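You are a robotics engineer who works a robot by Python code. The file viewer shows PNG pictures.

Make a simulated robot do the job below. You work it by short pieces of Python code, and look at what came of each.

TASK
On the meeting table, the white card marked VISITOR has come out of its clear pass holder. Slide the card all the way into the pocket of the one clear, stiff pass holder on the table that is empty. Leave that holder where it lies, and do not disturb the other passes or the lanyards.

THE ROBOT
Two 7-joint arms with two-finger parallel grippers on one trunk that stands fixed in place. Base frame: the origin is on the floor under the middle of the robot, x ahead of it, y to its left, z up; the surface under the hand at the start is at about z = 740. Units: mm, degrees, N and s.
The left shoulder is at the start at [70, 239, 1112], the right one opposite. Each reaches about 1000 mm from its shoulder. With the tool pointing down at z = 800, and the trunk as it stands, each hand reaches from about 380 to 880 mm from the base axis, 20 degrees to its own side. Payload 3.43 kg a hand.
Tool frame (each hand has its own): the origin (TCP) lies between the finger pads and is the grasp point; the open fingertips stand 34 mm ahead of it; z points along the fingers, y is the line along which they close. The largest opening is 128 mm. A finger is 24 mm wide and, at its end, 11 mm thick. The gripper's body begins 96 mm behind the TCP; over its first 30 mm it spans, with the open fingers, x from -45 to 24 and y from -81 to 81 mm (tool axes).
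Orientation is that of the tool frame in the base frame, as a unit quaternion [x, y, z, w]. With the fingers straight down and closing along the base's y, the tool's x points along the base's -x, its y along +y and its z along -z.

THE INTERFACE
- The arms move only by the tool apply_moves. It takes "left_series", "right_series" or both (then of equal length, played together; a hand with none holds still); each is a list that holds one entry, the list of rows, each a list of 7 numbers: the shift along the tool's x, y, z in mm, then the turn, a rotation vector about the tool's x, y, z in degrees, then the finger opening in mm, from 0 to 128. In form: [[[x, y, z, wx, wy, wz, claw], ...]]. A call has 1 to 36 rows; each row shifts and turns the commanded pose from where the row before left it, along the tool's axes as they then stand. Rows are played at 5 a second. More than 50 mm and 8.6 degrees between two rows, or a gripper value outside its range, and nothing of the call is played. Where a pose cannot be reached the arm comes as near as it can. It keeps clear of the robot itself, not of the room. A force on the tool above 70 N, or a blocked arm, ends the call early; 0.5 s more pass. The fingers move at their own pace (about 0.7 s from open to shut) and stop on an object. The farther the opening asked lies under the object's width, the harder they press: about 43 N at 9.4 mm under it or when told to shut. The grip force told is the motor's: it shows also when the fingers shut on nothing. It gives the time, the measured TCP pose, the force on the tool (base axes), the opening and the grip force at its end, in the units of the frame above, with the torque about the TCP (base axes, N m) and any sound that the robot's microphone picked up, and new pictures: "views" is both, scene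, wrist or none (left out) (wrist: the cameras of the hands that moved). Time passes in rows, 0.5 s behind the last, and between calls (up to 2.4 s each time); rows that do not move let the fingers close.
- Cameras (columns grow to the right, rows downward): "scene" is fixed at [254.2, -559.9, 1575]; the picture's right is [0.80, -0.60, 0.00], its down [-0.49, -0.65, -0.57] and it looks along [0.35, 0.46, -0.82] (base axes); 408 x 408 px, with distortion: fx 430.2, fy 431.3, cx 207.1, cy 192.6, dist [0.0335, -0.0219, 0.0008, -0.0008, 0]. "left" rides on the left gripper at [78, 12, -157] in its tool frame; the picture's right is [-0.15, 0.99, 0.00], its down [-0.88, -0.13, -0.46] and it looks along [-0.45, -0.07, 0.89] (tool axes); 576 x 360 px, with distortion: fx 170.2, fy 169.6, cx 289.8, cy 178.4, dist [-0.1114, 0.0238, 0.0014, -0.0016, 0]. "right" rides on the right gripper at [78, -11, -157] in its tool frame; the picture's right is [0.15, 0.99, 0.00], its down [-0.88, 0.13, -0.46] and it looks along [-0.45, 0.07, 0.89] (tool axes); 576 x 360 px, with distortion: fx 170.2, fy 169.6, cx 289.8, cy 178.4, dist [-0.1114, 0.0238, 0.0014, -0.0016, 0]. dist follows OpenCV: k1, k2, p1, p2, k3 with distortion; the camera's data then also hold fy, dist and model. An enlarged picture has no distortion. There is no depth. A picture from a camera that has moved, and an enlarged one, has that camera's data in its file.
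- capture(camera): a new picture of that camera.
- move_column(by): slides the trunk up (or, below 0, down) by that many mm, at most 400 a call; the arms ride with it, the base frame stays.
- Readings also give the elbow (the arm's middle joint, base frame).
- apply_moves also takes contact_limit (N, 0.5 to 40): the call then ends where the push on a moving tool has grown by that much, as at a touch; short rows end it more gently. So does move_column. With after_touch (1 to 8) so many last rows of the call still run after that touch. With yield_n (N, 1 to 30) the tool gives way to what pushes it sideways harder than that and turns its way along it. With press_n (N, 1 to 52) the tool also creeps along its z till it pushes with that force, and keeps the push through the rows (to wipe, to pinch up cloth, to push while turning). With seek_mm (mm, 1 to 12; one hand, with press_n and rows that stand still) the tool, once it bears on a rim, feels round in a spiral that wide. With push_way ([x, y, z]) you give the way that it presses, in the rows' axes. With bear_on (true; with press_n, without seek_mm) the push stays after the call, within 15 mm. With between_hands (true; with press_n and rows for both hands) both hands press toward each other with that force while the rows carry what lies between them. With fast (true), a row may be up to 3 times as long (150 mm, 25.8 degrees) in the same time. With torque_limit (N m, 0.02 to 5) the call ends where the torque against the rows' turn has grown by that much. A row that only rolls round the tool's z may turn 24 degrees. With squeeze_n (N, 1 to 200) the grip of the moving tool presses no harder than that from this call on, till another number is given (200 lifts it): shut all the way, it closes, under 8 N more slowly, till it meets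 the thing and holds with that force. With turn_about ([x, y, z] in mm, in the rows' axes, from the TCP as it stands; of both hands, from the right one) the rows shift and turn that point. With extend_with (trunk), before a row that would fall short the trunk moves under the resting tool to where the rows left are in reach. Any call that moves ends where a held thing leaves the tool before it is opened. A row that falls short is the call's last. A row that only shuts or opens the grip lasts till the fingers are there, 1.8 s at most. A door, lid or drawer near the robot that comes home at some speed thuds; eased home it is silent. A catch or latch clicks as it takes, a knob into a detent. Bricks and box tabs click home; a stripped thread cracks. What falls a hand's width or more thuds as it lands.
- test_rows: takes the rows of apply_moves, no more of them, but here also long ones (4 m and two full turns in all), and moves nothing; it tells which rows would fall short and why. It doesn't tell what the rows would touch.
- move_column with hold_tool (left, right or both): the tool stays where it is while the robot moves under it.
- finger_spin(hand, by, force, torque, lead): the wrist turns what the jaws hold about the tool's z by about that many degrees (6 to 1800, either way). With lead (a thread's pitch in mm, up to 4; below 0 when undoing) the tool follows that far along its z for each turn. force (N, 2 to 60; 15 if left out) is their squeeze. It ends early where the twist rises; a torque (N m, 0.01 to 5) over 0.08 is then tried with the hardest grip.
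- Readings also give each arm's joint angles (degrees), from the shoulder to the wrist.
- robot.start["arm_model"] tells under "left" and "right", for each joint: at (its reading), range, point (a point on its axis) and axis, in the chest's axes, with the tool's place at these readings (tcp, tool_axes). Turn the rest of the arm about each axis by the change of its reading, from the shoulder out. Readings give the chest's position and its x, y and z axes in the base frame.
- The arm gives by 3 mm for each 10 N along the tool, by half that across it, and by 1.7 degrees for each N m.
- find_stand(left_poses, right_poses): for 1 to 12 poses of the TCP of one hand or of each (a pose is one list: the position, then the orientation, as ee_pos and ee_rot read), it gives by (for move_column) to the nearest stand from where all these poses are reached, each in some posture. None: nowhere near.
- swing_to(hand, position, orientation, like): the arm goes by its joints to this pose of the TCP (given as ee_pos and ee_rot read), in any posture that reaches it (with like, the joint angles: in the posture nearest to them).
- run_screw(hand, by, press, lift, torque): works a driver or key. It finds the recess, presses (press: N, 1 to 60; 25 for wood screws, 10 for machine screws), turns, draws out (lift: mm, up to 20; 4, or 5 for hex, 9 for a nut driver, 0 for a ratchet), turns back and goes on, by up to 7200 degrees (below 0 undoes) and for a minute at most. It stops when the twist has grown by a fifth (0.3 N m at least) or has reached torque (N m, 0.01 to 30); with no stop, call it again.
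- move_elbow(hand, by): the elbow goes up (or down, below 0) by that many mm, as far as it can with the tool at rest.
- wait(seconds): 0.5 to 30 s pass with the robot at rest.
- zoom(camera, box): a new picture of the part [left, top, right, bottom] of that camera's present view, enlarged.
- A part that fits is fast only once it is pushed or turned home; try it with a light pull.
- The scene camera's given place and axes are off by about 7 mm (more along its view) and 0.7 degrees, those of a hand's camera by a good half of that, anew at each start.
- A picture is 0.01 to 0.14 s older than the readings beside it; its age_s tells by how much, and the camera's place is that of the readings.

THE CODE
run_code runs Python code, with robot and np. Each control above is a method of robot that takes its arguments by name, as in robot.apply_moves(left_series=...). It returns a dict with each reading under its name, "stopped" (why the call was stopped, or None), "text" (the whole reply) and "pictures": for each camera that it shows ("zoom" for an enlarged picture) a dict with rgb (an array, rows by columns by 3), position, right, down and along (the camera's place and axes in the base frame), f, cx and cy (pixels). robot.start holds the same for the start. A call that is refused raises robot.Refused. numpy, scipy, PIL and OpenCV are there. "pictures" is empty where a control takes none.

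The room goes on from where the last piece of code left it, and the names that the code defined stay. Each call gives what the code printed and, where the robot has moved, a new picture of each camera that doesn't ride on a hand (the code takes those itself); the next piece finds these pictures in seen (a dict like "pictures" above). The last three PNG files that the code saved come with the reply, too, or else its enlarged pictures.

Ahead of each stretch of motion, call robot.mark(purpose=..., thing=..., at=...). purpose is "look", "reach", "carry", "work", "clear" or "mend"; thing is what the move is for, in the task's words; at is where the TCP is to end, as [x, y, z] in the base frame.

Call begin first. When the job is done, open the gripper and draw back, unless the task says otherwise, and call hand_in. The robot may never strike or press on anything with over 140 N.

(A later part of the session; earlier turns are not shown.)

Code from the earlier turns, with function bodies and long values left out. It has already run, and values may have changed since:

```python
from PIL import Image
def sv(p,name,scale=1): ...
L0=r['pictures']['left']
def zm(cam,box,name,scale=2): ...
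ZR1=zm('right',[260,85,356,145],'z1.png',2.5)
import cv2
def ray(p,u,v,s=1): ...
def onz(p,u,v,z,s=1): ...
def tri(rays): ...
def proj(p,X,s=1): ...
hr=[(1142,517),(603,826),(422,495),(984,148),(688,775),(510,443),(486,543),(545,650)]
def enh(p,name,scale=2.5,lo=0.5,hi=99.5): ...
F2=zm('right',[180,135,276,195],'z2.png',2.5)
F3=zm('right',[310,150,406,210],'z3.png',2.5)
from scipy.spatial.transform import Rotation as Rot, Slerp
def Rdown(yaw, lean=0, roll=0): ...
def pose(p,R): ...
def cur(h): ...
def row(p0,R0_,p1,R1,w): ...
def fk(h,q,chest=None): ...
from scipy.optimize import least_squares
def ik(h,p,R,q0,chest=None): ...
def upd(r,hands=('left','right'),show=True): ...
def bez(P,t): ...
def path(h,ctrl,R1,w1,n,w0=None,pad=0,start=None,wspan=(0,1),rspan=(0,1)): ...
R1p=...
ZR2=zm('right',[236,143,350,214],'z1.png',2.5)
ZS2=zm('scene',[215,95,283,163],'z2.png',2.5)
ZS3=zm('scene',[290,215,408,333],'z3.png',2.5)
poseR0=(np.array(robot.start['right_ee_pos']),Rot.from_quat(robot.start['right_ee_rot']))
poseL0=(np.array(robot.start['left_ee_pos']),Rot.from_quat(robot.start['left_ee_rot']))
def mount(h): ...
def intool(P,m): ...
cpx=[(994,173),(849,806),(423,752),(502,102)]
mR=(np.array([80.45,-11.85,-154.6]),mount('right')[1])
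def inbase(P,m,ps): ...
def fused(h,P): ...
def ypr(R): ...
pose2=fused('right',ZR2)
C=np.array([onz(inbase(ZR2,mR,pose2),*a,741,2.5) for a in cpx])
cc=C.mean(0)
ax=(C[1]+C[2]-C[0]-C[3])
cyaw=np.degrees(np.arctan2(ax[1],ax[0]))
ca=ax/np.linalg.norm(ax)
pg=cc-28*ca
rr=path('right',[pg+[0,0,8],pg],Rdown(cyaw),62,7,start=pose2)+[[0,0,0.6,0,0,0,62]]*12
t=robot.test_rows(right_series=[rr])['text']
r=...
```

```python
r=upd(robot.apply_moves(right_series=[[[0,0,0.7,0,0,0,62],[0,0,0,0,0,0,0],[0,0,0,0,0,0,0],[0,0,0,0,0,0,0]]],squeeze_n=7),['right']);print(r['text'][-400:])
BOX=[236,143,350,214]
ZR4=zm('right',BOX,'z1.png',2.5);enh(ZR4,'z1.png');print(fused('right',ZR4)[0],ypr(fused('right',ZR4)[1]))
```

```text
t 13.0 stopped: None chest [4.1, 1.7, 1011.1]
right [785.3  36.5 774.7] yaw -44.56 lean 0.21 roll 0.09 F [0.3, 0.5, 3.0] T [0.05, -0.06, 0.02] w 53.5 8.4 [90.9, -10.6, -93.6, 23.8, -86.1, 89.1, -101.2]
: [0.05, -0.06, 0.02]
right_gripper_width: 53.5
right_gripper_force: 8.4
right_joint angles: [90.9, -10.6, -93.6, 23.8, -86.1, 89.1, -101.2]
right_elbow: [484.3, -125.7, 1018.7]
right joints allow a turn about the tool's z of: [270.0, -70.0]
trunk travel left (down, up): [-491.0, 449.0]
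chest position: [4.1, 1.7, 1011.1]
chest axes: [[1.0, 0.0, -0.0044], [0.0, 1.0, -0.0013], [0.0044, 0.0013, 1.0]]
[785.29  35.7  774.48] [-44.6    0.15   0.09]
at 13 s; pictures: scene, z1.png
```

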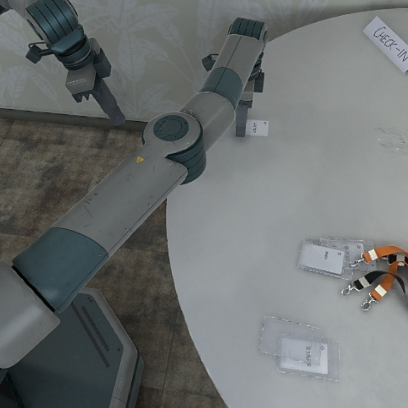

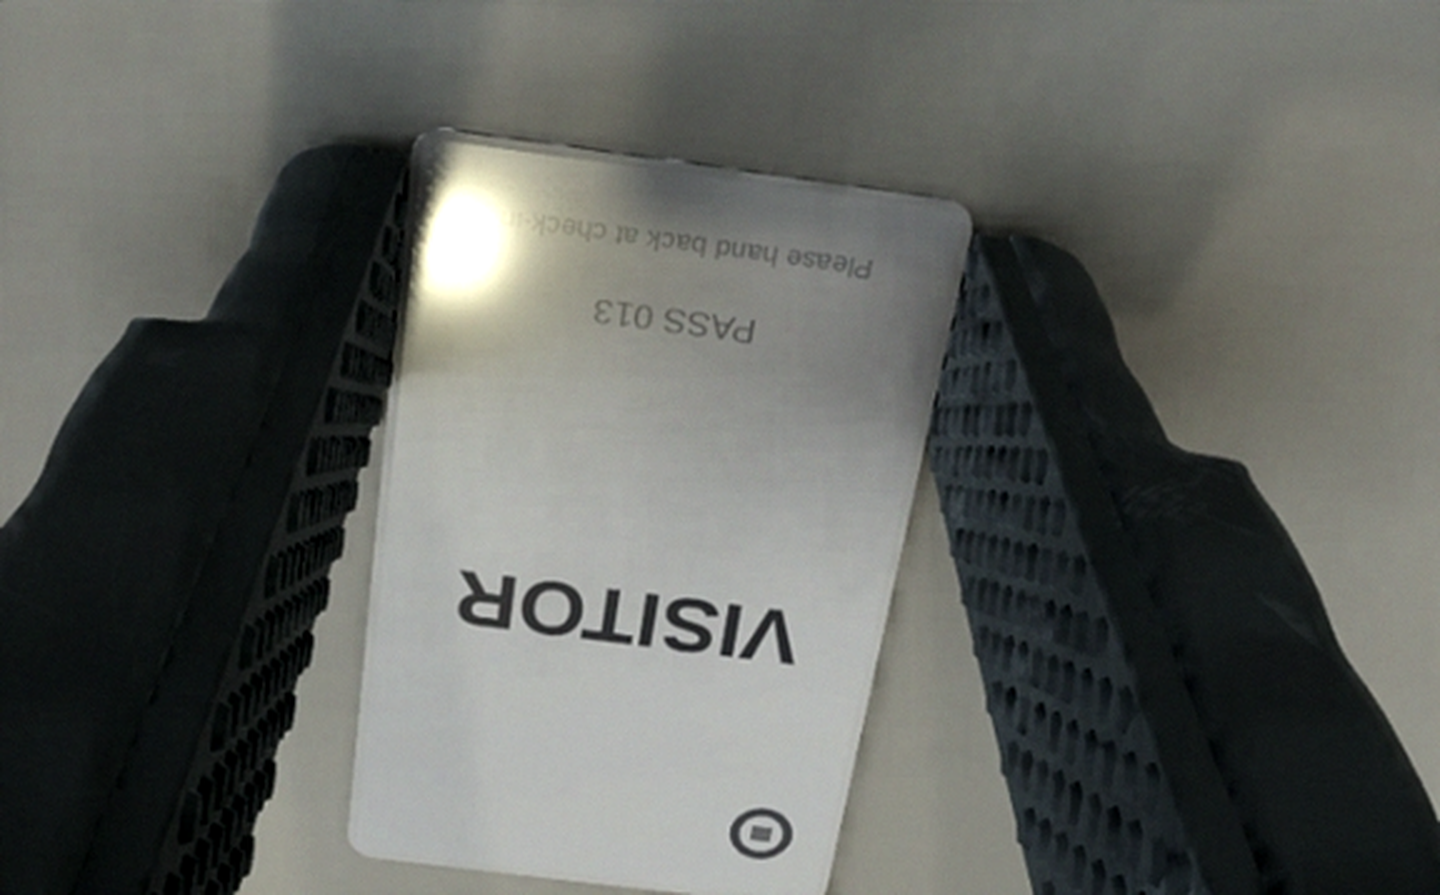

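```python
off=np.array([-13,14,0])
for n,a in [('spk',(112,208)),('spk',(55,452)),('spk',(535,565)),('hook',(450,680)),('hook',(640,820)),('guest',(265,195))]: print(n,onz(ZS3,*a,745,2.5)+off)
robot.mark(purpose='carry',thing='the white card marked VISITOR',at=[585.,-150.,774.])
ps=fused('right',ZR4)
rr=path('right',[ps[0]+[0,0,14],[720,-25,786],[600,-136,786],[585,-150,779]],Rdown(-51),0,16,w0=0,start=(ps[0]+[0,0,3],ps[1]))
rr=[[0,0,-1,0,0,0,0],[0,0,-2,0,0,0,0]]+rr
r=upd(robot.apply_moves(right_series=[rr]),['right'])
ZR5=zm('right',BOX,'z1.png',2.5);enh(ZR5,'z1.png');print(fused('right',ZR5)[0],ypr(fused('right',ZR5)[1]))
```

```text
spk [ 684.63 -304.7   745.  ]
spk [ 626.43 -344.86  745.  ]
spk [ 697.1  -434.71  745.  ]
hook [ 659.63 -442.38  745.  ]
hook [ 669.26 -491.58  745.  ]
guest [ 718.15 -325.28  745.  ]
t 17.9 stopped: None chest [4.4, -0.4, 1010.9]
right [ 584.7 -149.6  776.8] yaw -50.82 lean 0.10 roll -0.21 F [0.3, -0.1, 0.8] T [-0.02, 0.03, 0.02] w 53.5 8.1 [93.2, 34.9, -93.7, 106.1, -88.2, 87.1, -58.1]
[ 583.95 -149.67  777.63] [-50.84   0.15  -0.21]
at 18 s; pictures: scene, z1.png
```

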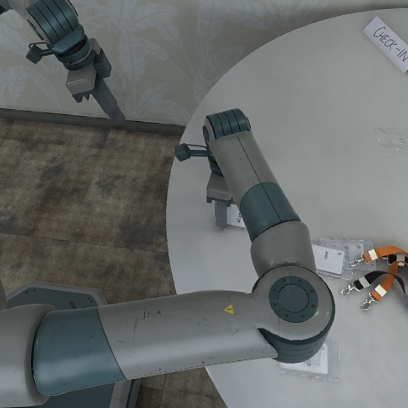

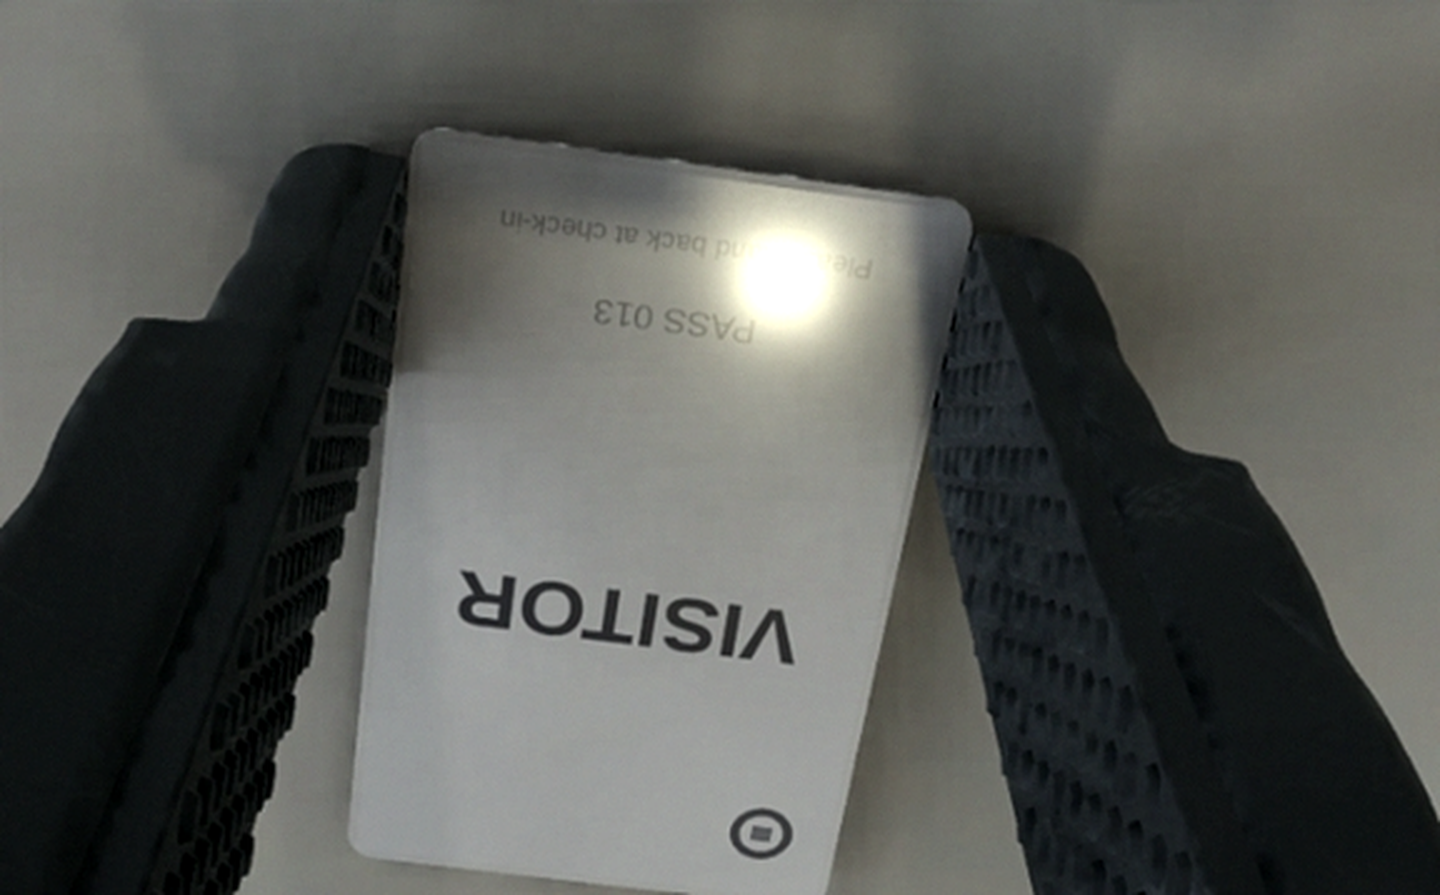

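```python
for a in [(977,203),(416,124),(345,855)]: print(onz(intool(ZR5,mR),*a,33.2,2.5))
p,R=cur('right');tg=p+R.apply([-70.5,0,0])
r=upd(robot.apply_moves(right_series=[[[0,0,0.8,0,0,0,0]]*3+[[0,0,0.6,0,0,0,0]]*7],contact_limit=2.5),['right'])
robot.mark(purpose='reach',thing='the top end of the white card marked VISITOR',at=[float(tg[0]),float(tg[1]),774.])
rr=[[0,0,-0.4,0,0,0,64],[0,0,0,0,0,0,64]]+[[-d,0,z,0,0,0,64] for d,z in [(4,-1),(11,-0.8),(14,0),(14,0),(13,0),(10.5,0),(4,0)]]
r=upd(robot.apply_moves(right_series=[rr]),['right'])
BOX2=[226,100,366,188]
ZR6=zm('right',BOX2,'z1.png',2.5);enh(ZR6,'z1.png');print(fused('right',ZR6)[0],ypr(fused('right',ZR6)[1]))
```

```text
[15.33 26.58 33.2 ]
[ 15.26 -26.85  33.2 ]
[-70.81 -26.94  33.2 ]
t 19.9 stopped: stopped in row 7 (right hand): the force on the tool changed by as much as was asked; the commanded pose now lies on the row's line, as far along as the tool got chest [4.4, -0.4, 1010.9]
right [ 584.2 -148.5  774.2] yaw -50.82 lean 0.10 roll -0.21 F [0.5, 0.6, 0.0] T [-0.01, 0.02, 0.04] w 53.5 9.0 [92.9, 35.0, -93.8, 106.1, -88.5, 87.0, -58.2]
t 22.4 stopped: None chest [4.4, -0.6, 1010.9]
right [ 628.  -203.8  774.3] yaw -50.82 lean 0.20 roll -0.16 F [-0.7, -0.2, 0.2] T [0.01, -0.03, -0.03] w 64.4 0.1 [92.5, 38.3, -93.3, 98.1, -88.3, 87.6, -69.4]
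[ 628.19 -204.24  774.54] [-50.84   0.27  -0.16]
at 22 s; pictures: scene, z1.png
```

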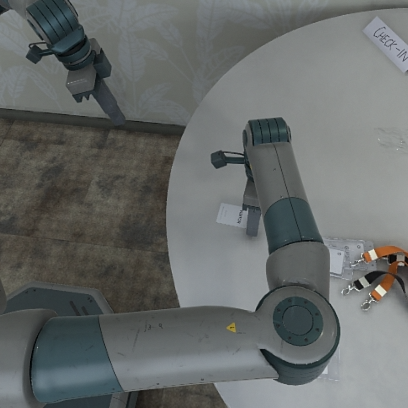

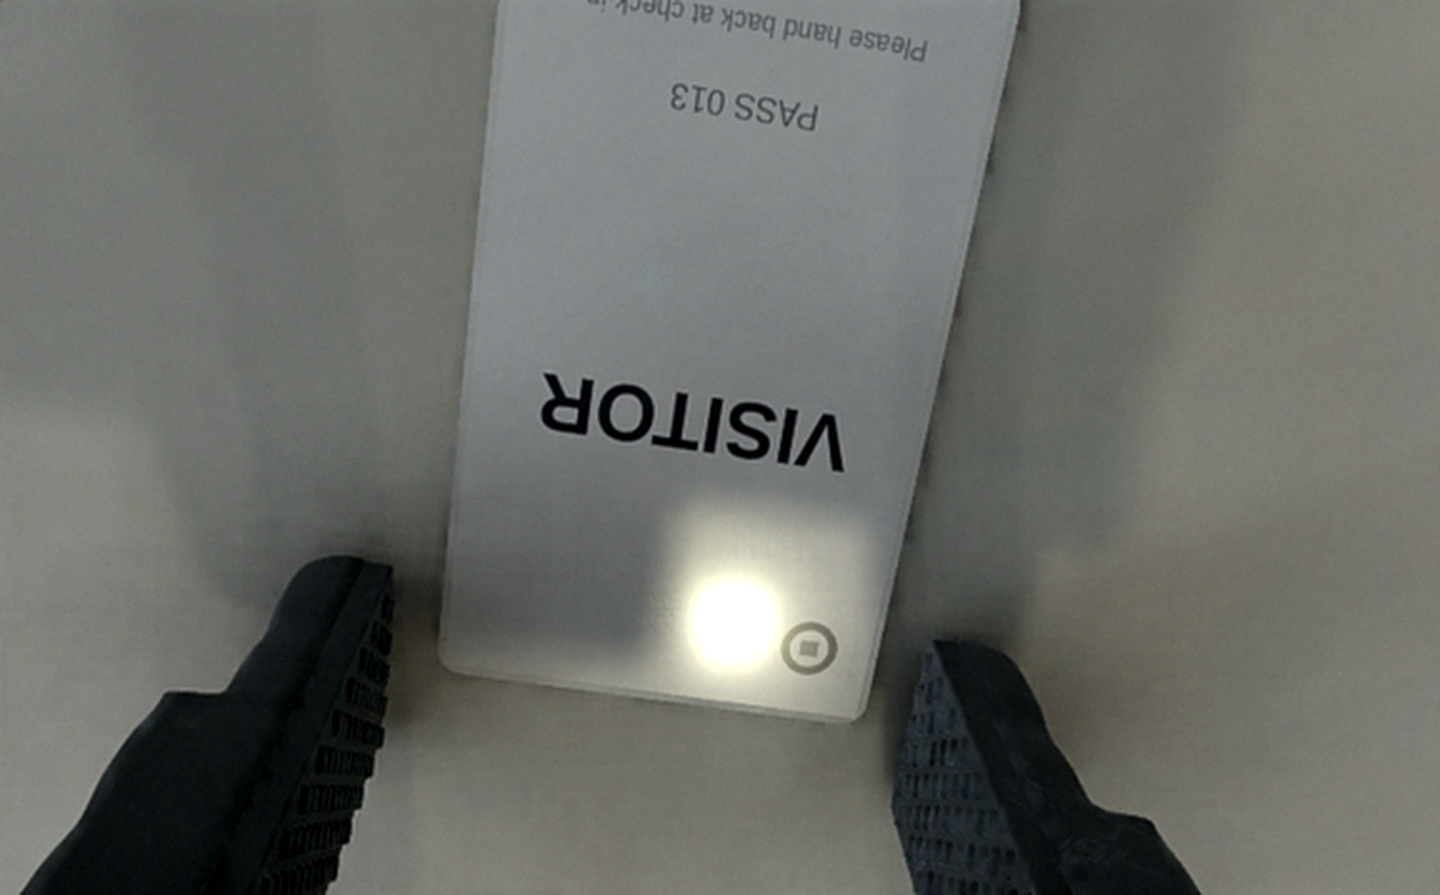

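```python
for a in [(438,671),(864,726)]: print(onz(intool(ZR6,mR),*a,34.7,2.5))
r=upd(robot.apply_moves(right_series=[[[0,0,0.5,0.15,-0.3,0,64]]+[[0,0,0.6,0,0,0,64]]*9],contact_limit=3),['right'])
fz=r['right_ft_force'][2];dz=float(np.clip((3.5-fz)*0.3,0,1.2))
r=upd(robot.apply_moves(right_series=[[[0,0,dz,0,0,0,64],[0,0,0,0,0,0,0],[0,0,0,0,0,0,0],[0,0,0,0,0,0,0]]],squeeze_n=7),['right'])
BOX3=[206,76,386,188]
ZR7=zm('right',BOX3,'z1.png',2.5);enh(ZR7,'z1.png');print(fused('right',ZR7)[0],ypr(fused('right',ZR7)[1]))
```

```text
[ -1.43 -26.63  34.7 ]
[-0.97 27.22 34.7 ]
t 24.4 stopped: stopped in row 8 (right hand): the force on the tool changed by as much as was asked; the commanded pose now lies on the row's line, as far along as the tool got chest [4.4, -0.6, 1010.9]
right [ 629.4 -204.   773.8] yaw -50.82 lean 0.05 roll -0.10 F [-0.6, 0.6, 0.4] T [0.02, -0.03, -0.03] w 64.4 0.0 [92.5, 38.2, -93.4, 98.0, -88.4, 87.6, -69.5]
t 25.9 stopped: None chest [4.3, -0.4, 1011.0]
right [ 629.6 -204.3  773.7] yaw -50.82 lean 0.00 roll -0.00 F [1.1, 1.4, 3.2] T [-0.02, 0.05, 0.0] w 53.3 6.3 [92.5, 38.2, -93.4, 98.0, -88.6, 87.7, -69.4]
[ 629.22 -204.55  773.71] [-50.89  -0.01  -0.03]
at 26 s; pictures: scene, z1.png
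```

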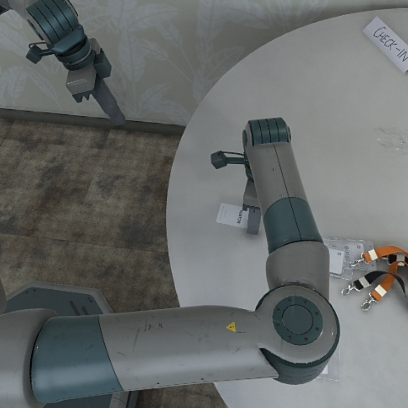

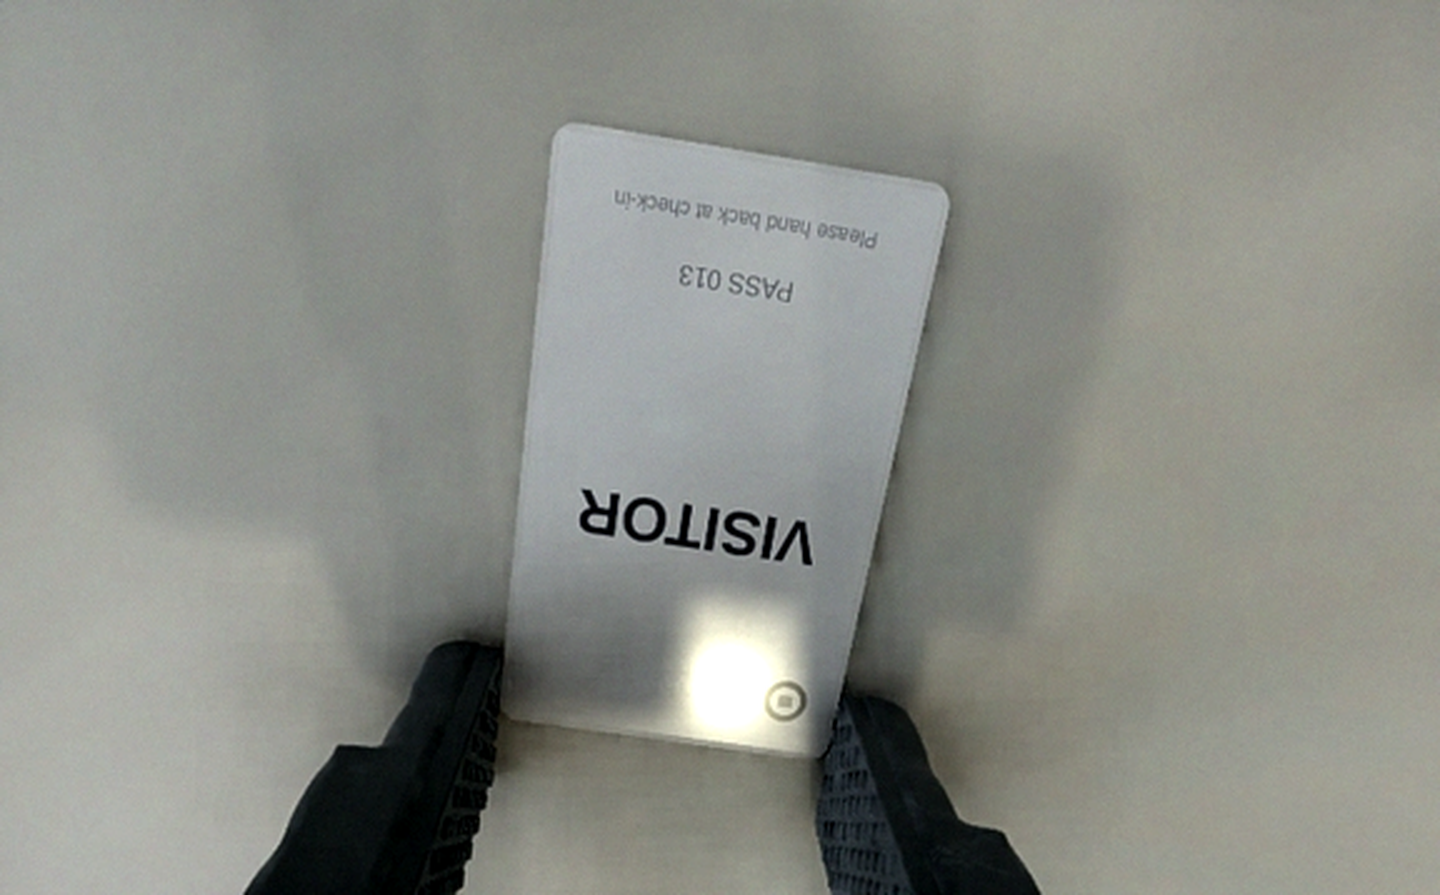

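```python
for a in [(952,186),(554,119),(499,717),(826,759)]: print(onz(intool(ZR7,mR),*a,33.2,2.5))
m=mount('right');Rc=Rot.from_matrix(np.array([ZR1['right'],ZR1['down'],ZR1['along']]).T)*m[1].inv()
ps0=((poseR0[0]+ZR1['position']-Rc.apply(m[0]))/2,Rot.concatenate([poseR0[1],Rc]).mean())
ZR1c=inbase(ZR1,mR,ps0)
H=np.array([onz(ZR1c,*b,z,2.5) for b,z in zip(hr,[748,745,745,748,748,748,745,745])]);print(H)
ax=H[1]+H[2]-H[0]-H[3];ax[2]=0;hu=ax/np.linalg.norm(ax);hv=np.array([-hu[1],hu[0],0]);hyaw=np.degrees(np.arctan2(hu[1],hu[0]));ho=(H[0]+H[3])/2;ho[2]=0
print(hyaw,ho,np.c_[(H-ho)@hu,(H-ho)@hv])
SH=np.array([onz(ZR1c,*b,744,2.5) for b in [(699,133),(912,472),(423,838),(200,537)]]);print(np.c_[(SH-ho)@hu,(SH-ho)@hv])
def HP(u,v,z): return ho+u*hu+v*hv+[0,0,z]
Rin=Rdown(hyaw,-5);lead=np.array([84.5,0,34])
pR=HP(105,0,756)-Rin.apply(lead)
RL=Rdown(-75,-46);pL=HP(45,-13,765)-RL.apply([12,0,34]);print(pR,pL)
ps=fused('right',ZR7)
rr=[[0,0,-1,0,0,0,0],[0,0,-2,0,0,0,0]]+path('right',[ps[0]+[0,0,45],[615,-330,815],pR+[0,10,22],pR],Rin,0,19,w0=0,start=(ps[0]+[0,0,3],ps[1]),pad=7)
ll=[[0,0,0,0,0,0,0]]*4+path('left',[[470,-150,900],pL+[-15,70,50],pL],RL,0,24,w0=0)
print(robot.test_rows(right_series=[rr],left_series=[ll])['text'])
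def sim(h,rows):
    p,R=cur(h);out=[]
    for x in rows:
        p=p+R.apply(x[:3]);R=R*Rot.from_rotvec(x[3:6],degrees=True);out.append((p,R))
    return out
def cloud(p,R,h):
    pts=[[x,y,z] for x in (-45,-10,24) for y in (-81,-40,0,40,81) for z in (-96,-126,-150)]+[[x,y,z] for x in (-12,12) for y in ((-43,43) if h=='right' else (-16,16)) for z in (34,0,-40,-80)]+[[x,y,z] for x in (55,100) for y in (-35,0,35) for z in (-150,-200)]+[[45*np.cos(a),45*np.sin(a),z] for a in np.arange(0,6.2,.785) for z in (-180,-220,-280)]
    return p+R.apply(pts)
from scipy.spatial.distance import cdist
print([int(cdist(cloud(*a,'right'),cloud(*b,'left')).min()) for a,b in zip(sim('right',rr),sim('left',ll))])
print(cdist(cloud(HP(105,0,779),Rdown(hyaw,-3),'right'),cloud(pL-[0,0,17],RL,'left')).min(),np.sort(cloud(pL-[0,0,17],RL,'left')[:,2])[:16])
```

```text
[85.51 26.14 33.2 ]
[ 85.43 -27.27  33.2 ]
[  0.37 -26.99  33.2 ]
[ 0.88 26.71 33.2 ]
[[ 503.77 -384.93  748.  ]
 [ 573.28 -470.25  745.  ]
 [ 519.25 -512.8   745.  ]
 [ 450.86 -427.46  748.  ]
 [ 560.75 -456.46  748.  ]
 [ 508.06 -498.69  748.  ]
 [ 525.67 -500.21  745.  ]
 [ 542.67 -486.56  745.  ]]
-51.06397270003196 [ 477.32 -406.19    0.  ] [[  0.08  33.95]
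 [110.13  34.38]
 [109.28 -34.38]
 [ -0.08 -33.95]
 [ 91.53  33.31]
 [ 91.26 -34.22]
 [103.52 -21.47]
 [103.59   0.33]]
[[ 39.63 -60.  ]
 [ 31.84   6.93]
 [141.05  19.11]
 [147.64 -48.55]]
[ 594.35 -551.04  797.24] [ 491.31 -433.79  797.25]
every row is in reach
[209, 209, 208, 209, 214, 220, 226, 231, 236, 241, 244, 245, 246, 244, 239, 228, 215, 201, 185, 169, 152, 137, 115, 98, 86, 79, 76, 75]
30.693886876620677 [748.   748.   765.26 765.26 771.62 771.62 788.88 788.88 799.4  799.4
 812.52 812.52 812.52 816.67 816.67 827.19]
at 26 s; pictures: scene
```

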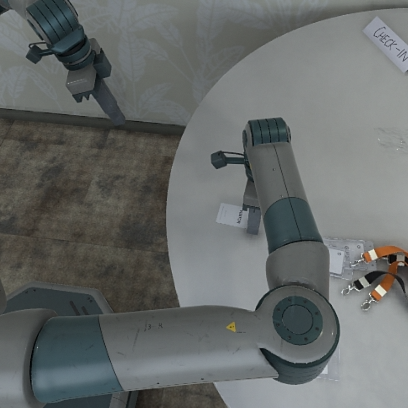

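```python
robot.mark(purpose='carry',thing='the white card marked VISITOR',at=[float(x) for x in pR])
r=upd(robot.apply_moves(right_series=[rr],left_series=[ll],views='wrist'))
sv(r['pictures']['left'],'l.png',2)
BOX4=[176,20,416,170]
ZR8=zm('right',BOX4,'z1.png',2.5);enh(ZR8,'z1.png');ps8=fused('right',ZR8);print(ps8[0],ypr(ps8[1]))
ZL8=zm('left',[216,125,360,215],'z2.png',2.5);enh(ZL8,'z2.png');pl8=fused('left',ZL8);print(pl8[0],ypr(pl8[1]))
```

```text
t 32.8 stopped: None chest [3.5, -3.4, 1009.3]
left [ 491.1 -431.5  796.7] yaw -74.95 lean -45.76 roll 0.09 F [0.0, 0.8, 0.9] T [0.0, 0.01, 0.01] w 0.1 33.7 [80.1, -18.6, -87.0, 80.2, -121.1, 52.7, -150.6]
right [ 594.4 -551.   797.5] yaw -50.72 lean -5.07 roll 0.00 F [-0.6, 0.2, -0.2] T [-0.02, 0.0, -0.02] w 53.7 6.0 [94.8, 69.1, -92.4, 91.1, -93.4, 90.3, -107.3]
[ 595.28 -551.78  797.97] [-50.78  -5.08  -0.03]
[ 491.33 -430.73  797.06] [-74.98 -45.7    0.13]
at 33 s; pictures: scene, l.png, z1.png, z2.png
```

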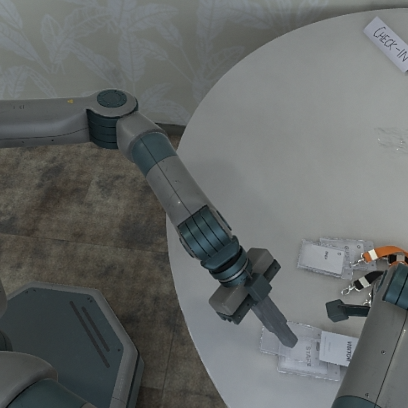

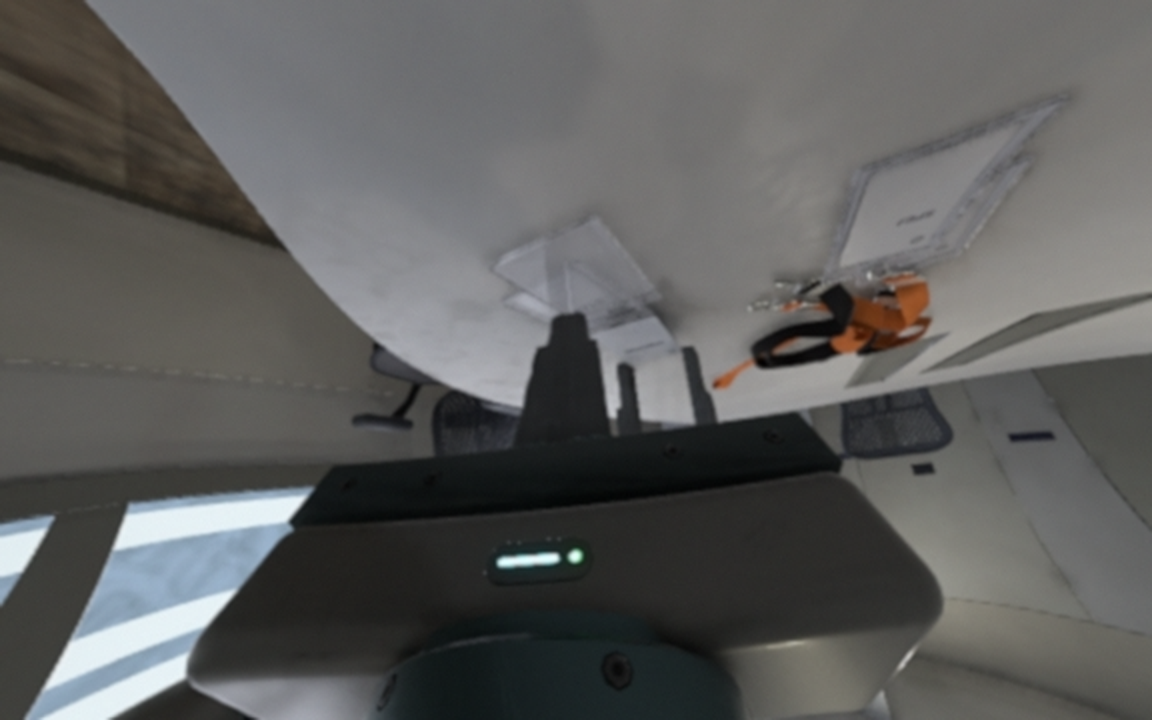

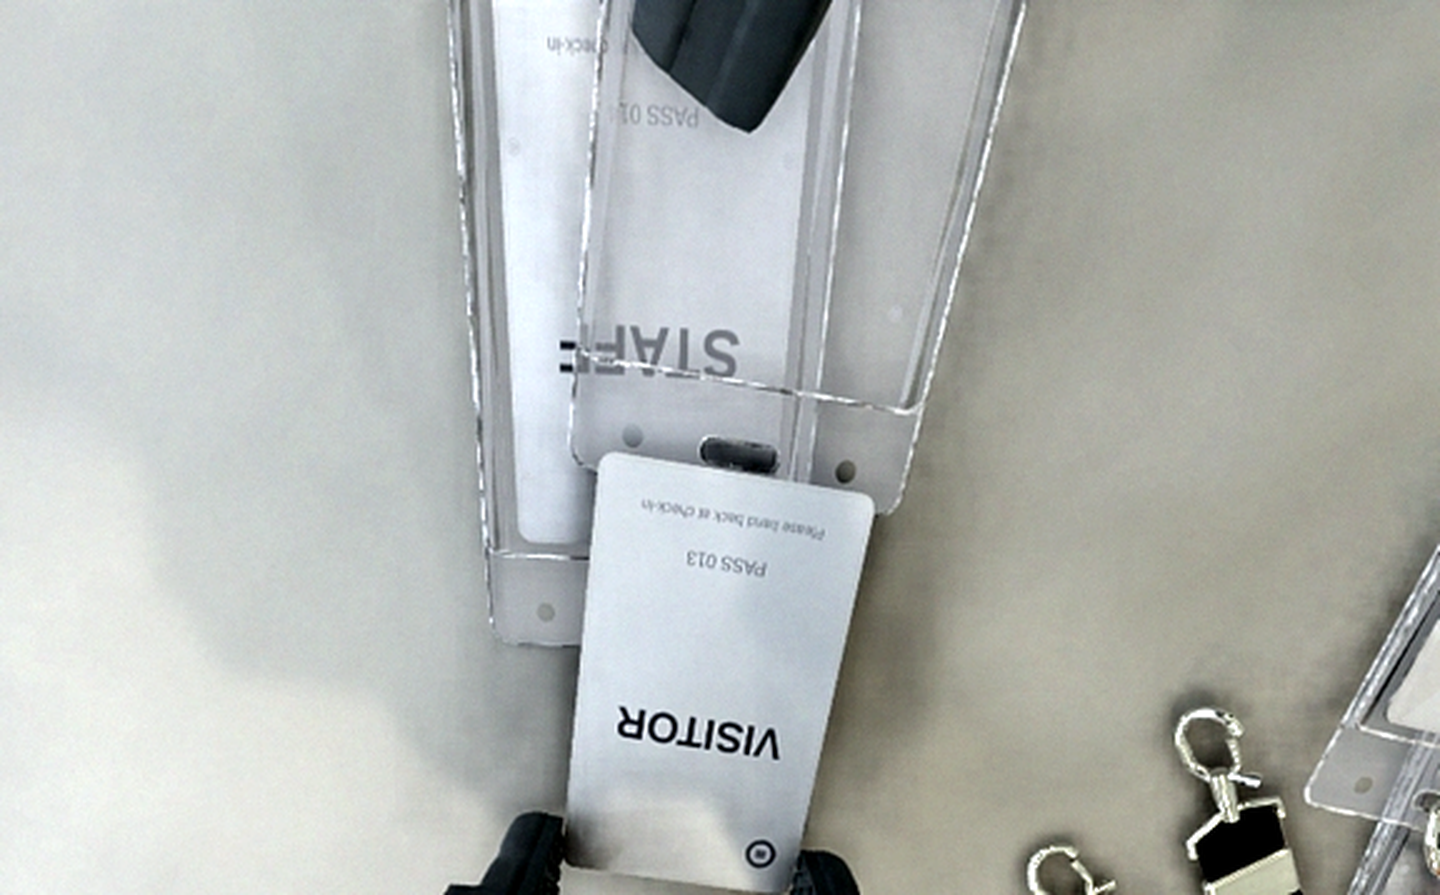

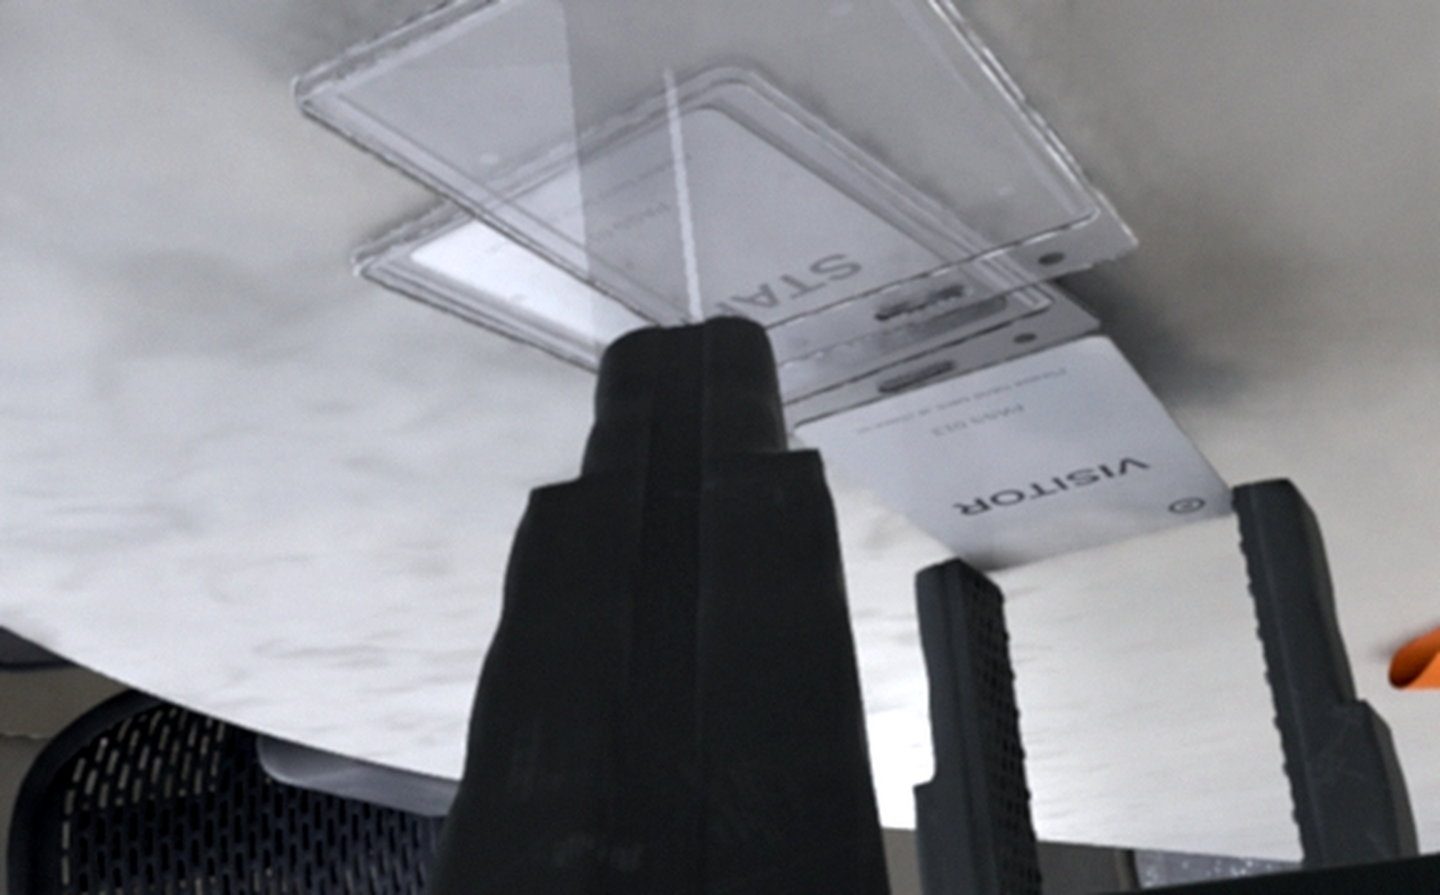

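```python
BR=[250,55,346,115];BL=[270,130,366,190]
ZR9=zm('right',BR,'z1.png',2.5);enh(ZR9,'z1.png')
ZL9=zm('left',BL,'z2.png',2.5);enh(ZL9,'z2.png',lo=25)
def rect(P,name,z,ur=(-15,150),vr=(-70,50),s=7,marks=[]):
    U,V=np.meshgrid(np.arange(ur[0],ur[1],1/s),np.arange(vr[1],vr[0],-1/s))
    X=ho+U[...,None]*hu+V[...,None]*hv+[0,0,z]
    uv=proj(P,X)
    im=cv2.remap(P['rgb'],uv[0].astype('f4'),uv[1].astype('f4'),cv2.INTER_CUBIC).astype(float)
    l,h=np.percentile(im[im>50],[1,99.8]);im=np.clip((im-l)/(h-l)*255,0,255).astype('uint8')
    for u in range(int(np.ceil(ur[0]/10))*10,ur[1],10):
        x=int((u-ur[0])*s);cv2.line(im,(x,0),(x,10),(255,0,0),1);cv2.putText(im,str(u),(x+2,22),0,.4,(255,0,0),1)
    for v in range(int(np.ceil(vr[0]/10))*10,vr[1],10):
        y=int((vr[1]-v)*s);cv2.line(im,(0,y),(10,y),(255,0,0),1);cv2.putText(im,str(v),(12,y+4),0,.4,(255,0,0),1)
    for X in marks:
        cv2.drawMarker(im,(int(((X-ho)@hu-ur[0])*s),int((vr[1]-(X-ho)@hv)*s)),(0,200,0),0,10,1)
    Image.fromarray(im).save(name);return im
ZR10=zm('right',[200,0,400,125],'z3.png',2.5)
_=rect(inbase(ZR10,mR,ps8),'z3.png',746,marks=[pl8[0]+pl8[1].apply([12,y,34]) for y in (-11,11)])
```

```text
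at 33 s; pictures: z1.png, z2.png, z3.png
```

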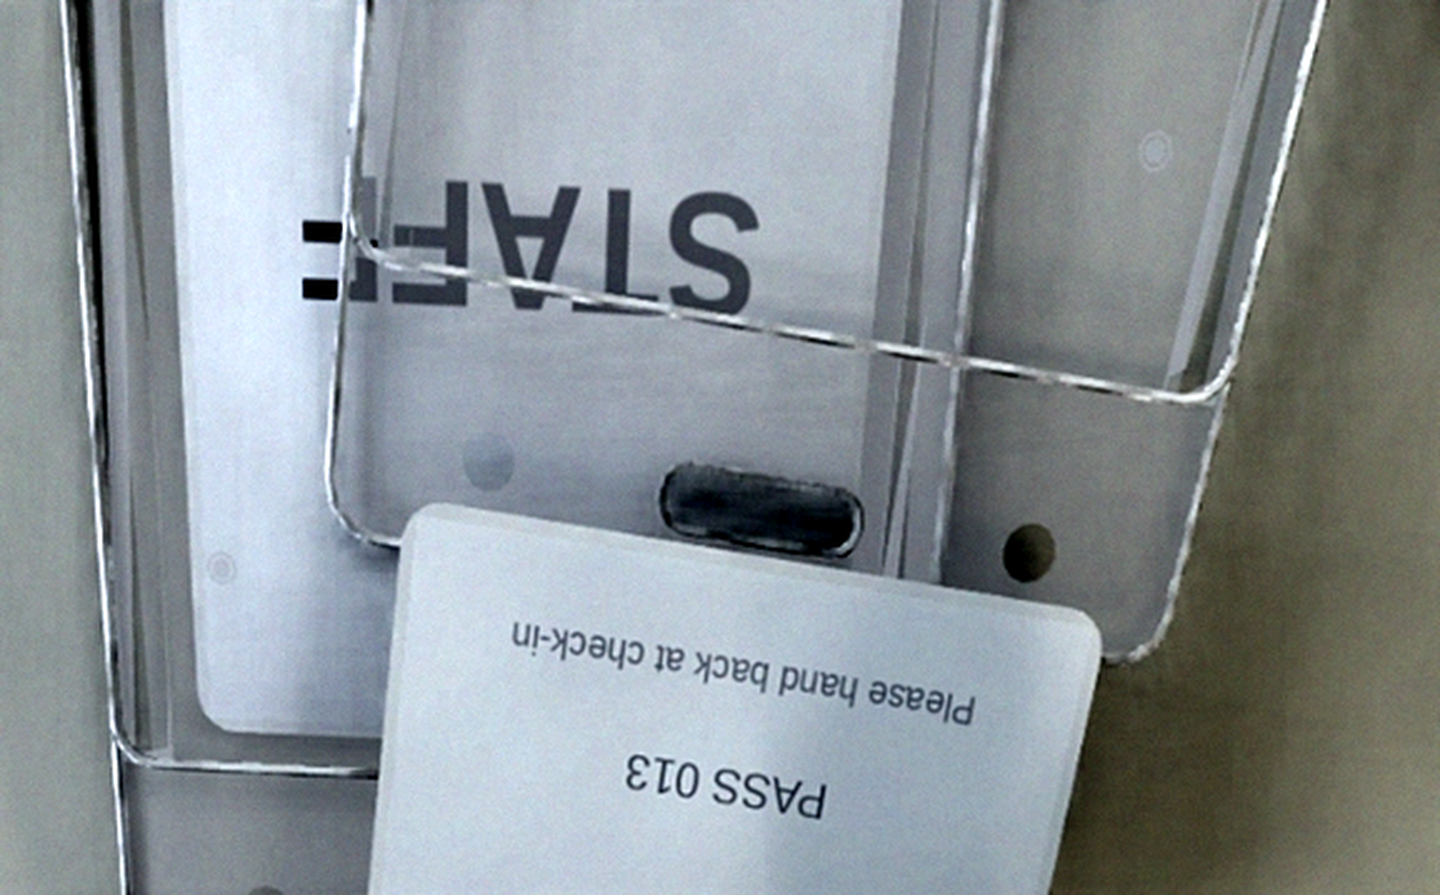

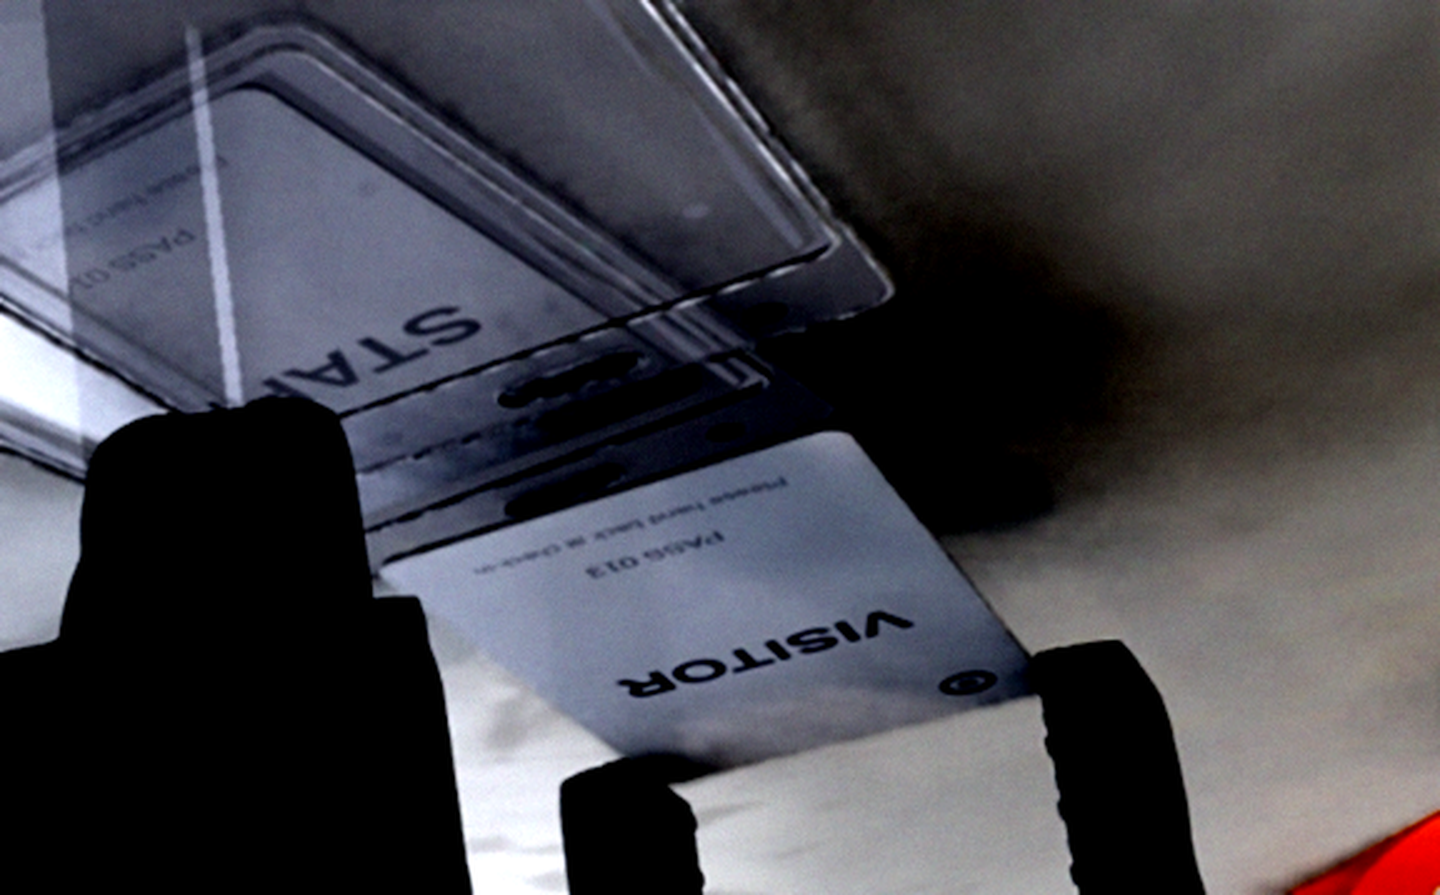

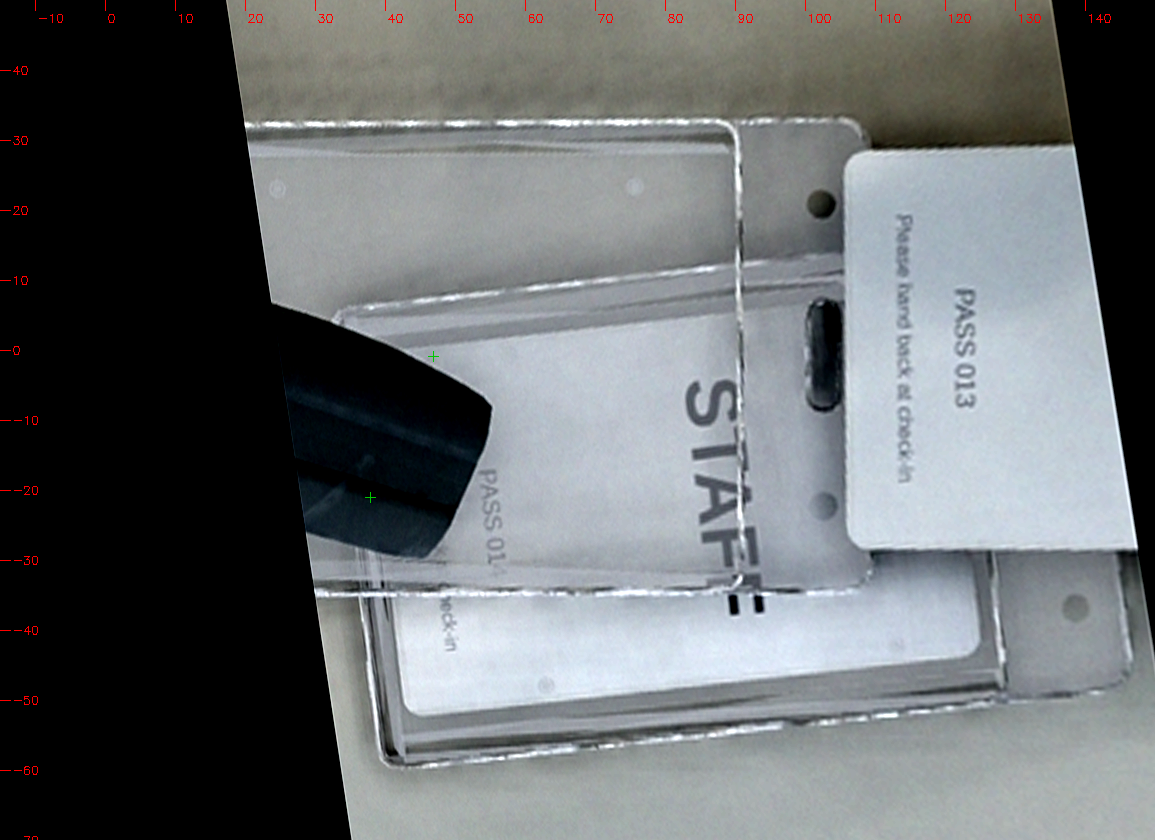

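```python
logo=onz(intool(ZR7,mR),786,701,33.2,2.5);print(logo,[onz(intool(ZR9,mR),*a,33.2,2.5) for a in [(408,499),(1107,612)]])
def uvz(X): return np.array([(X-ho)@hu,(X-ho)@hv,X[2]])
A=inbase(ZR9,mR,ps8)
K=[ps8[0]+ps8[1].apply(x) for x in ([85.43,-27.27,33.2],[85.5,26.14,33.2],logo)];Kp=[(374,563),(848,428),(968,683)]
pairs=[((489,461),(393,437)),((1029,553),(768,313)),((1156,151),(695,211))]
def camL(x):
    return inbase(ZL9,(mount('left')[0]+x[:3],Rot.from_rotvec(x[3:],degrees=True)*mount('left')[1]),pl8)
def f(x):
    B=camL(x);e=[(proj(B,X,2.5)-a)/3 for X,a in zip(K,Kp)]
    for a,b in pairs:
        X,_=tri([ray(A,*a,2.5),ray(B,*b,2.5)]);e.append((proj(B,X,2.5)-b)/1.5)
    return np.r_[np.concatenate(e),x[:3]/4,x[3:]/0.4]
s=least_squares(f,np.zeros(6));print(s.x,s.fun)
for a,b in pairs: print(uvz(tri([ray(A,*a,2.5),ray(camL(s.x),*b,2.5)])[0]))
print([uvz(k) for k in K])
tl=HP(47,-13,751)-RL.apply([12,0,34])
robot.mark(purpose='reach',thing='the empty clear pass holder, to steady it',at=[float(x) for x in tl-[0,0,4]])
ll=path('left',[tl],RL,0,5,w0=0,start=pl8);dn=[float(x) for x in RL.inv().apply([0,0,-1])]
ll+=[[0.7*dn[0],0.7*dn[1],0.7*dn[2],0,0,0,0]]*14
r=upd(robot.apply_moves(left_series=[ll],contact_limit=3),['left'])
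ZL11=zm('left',BL,'z2.png',2.5);pl11=fused('left',ZL11);print(uvz(pl11[0]+pl11[1].apply([12,0,34])))
ZR11=zm('right',[200,0,400,125],'z3.png',2.5)
_=rect(inbase(ZR11,mR,ps8),'z3.png',746,marks=[pl11[0]+pl11[1].apply([12,y,34]) for y in (-11,11)])
```

```text
[ 9.92 18.28 33.2 ] [array([ 85.3 , -26.97,  33.2 ]), array([85.68, 26.14, 33.2 ])]
[ 1.61  4.69 -5.68 -0.18  0.06 -0.48] [-0.4   0.92 -2.18 -0.41  1.26 -0.6  -0.54  0.09  0.19 -0.    1.78 -0.08
  0.4   1.17 -1.42 -0.45  0.15 -1.2 ]
[102.77 -22.03 744.41]
[102.47  21.38 744.12]
[ 75.61  23.58 745.12]
[array([105.35, -27.4 , 757.32]), array([105.01,  26.01, 757.35]), array([180.34,  18.52, 764.03])]
t 36.7 stopped: stopped in row 17 (left hand): the force on the tool changed by as much as was asked; the commanded pose now lies on the row's line, as far along as the tool got chest [3.4, -3.4, 1009.3]
left [ 492.5 -437.1  778.4] yaw -74.90 lean -46.13 roll -0.20 F [0.0, -0.1, 1.1] T [-0.05, -0.01, 0.02] w 0.1 33.1 [78.6, -19.2, -88.5, 78.7, -122.7, 51.0, -150.7]
[ 47.66 -14.09 746.52]
at 37 s; pictures: scene, z2.png, z3.png
```

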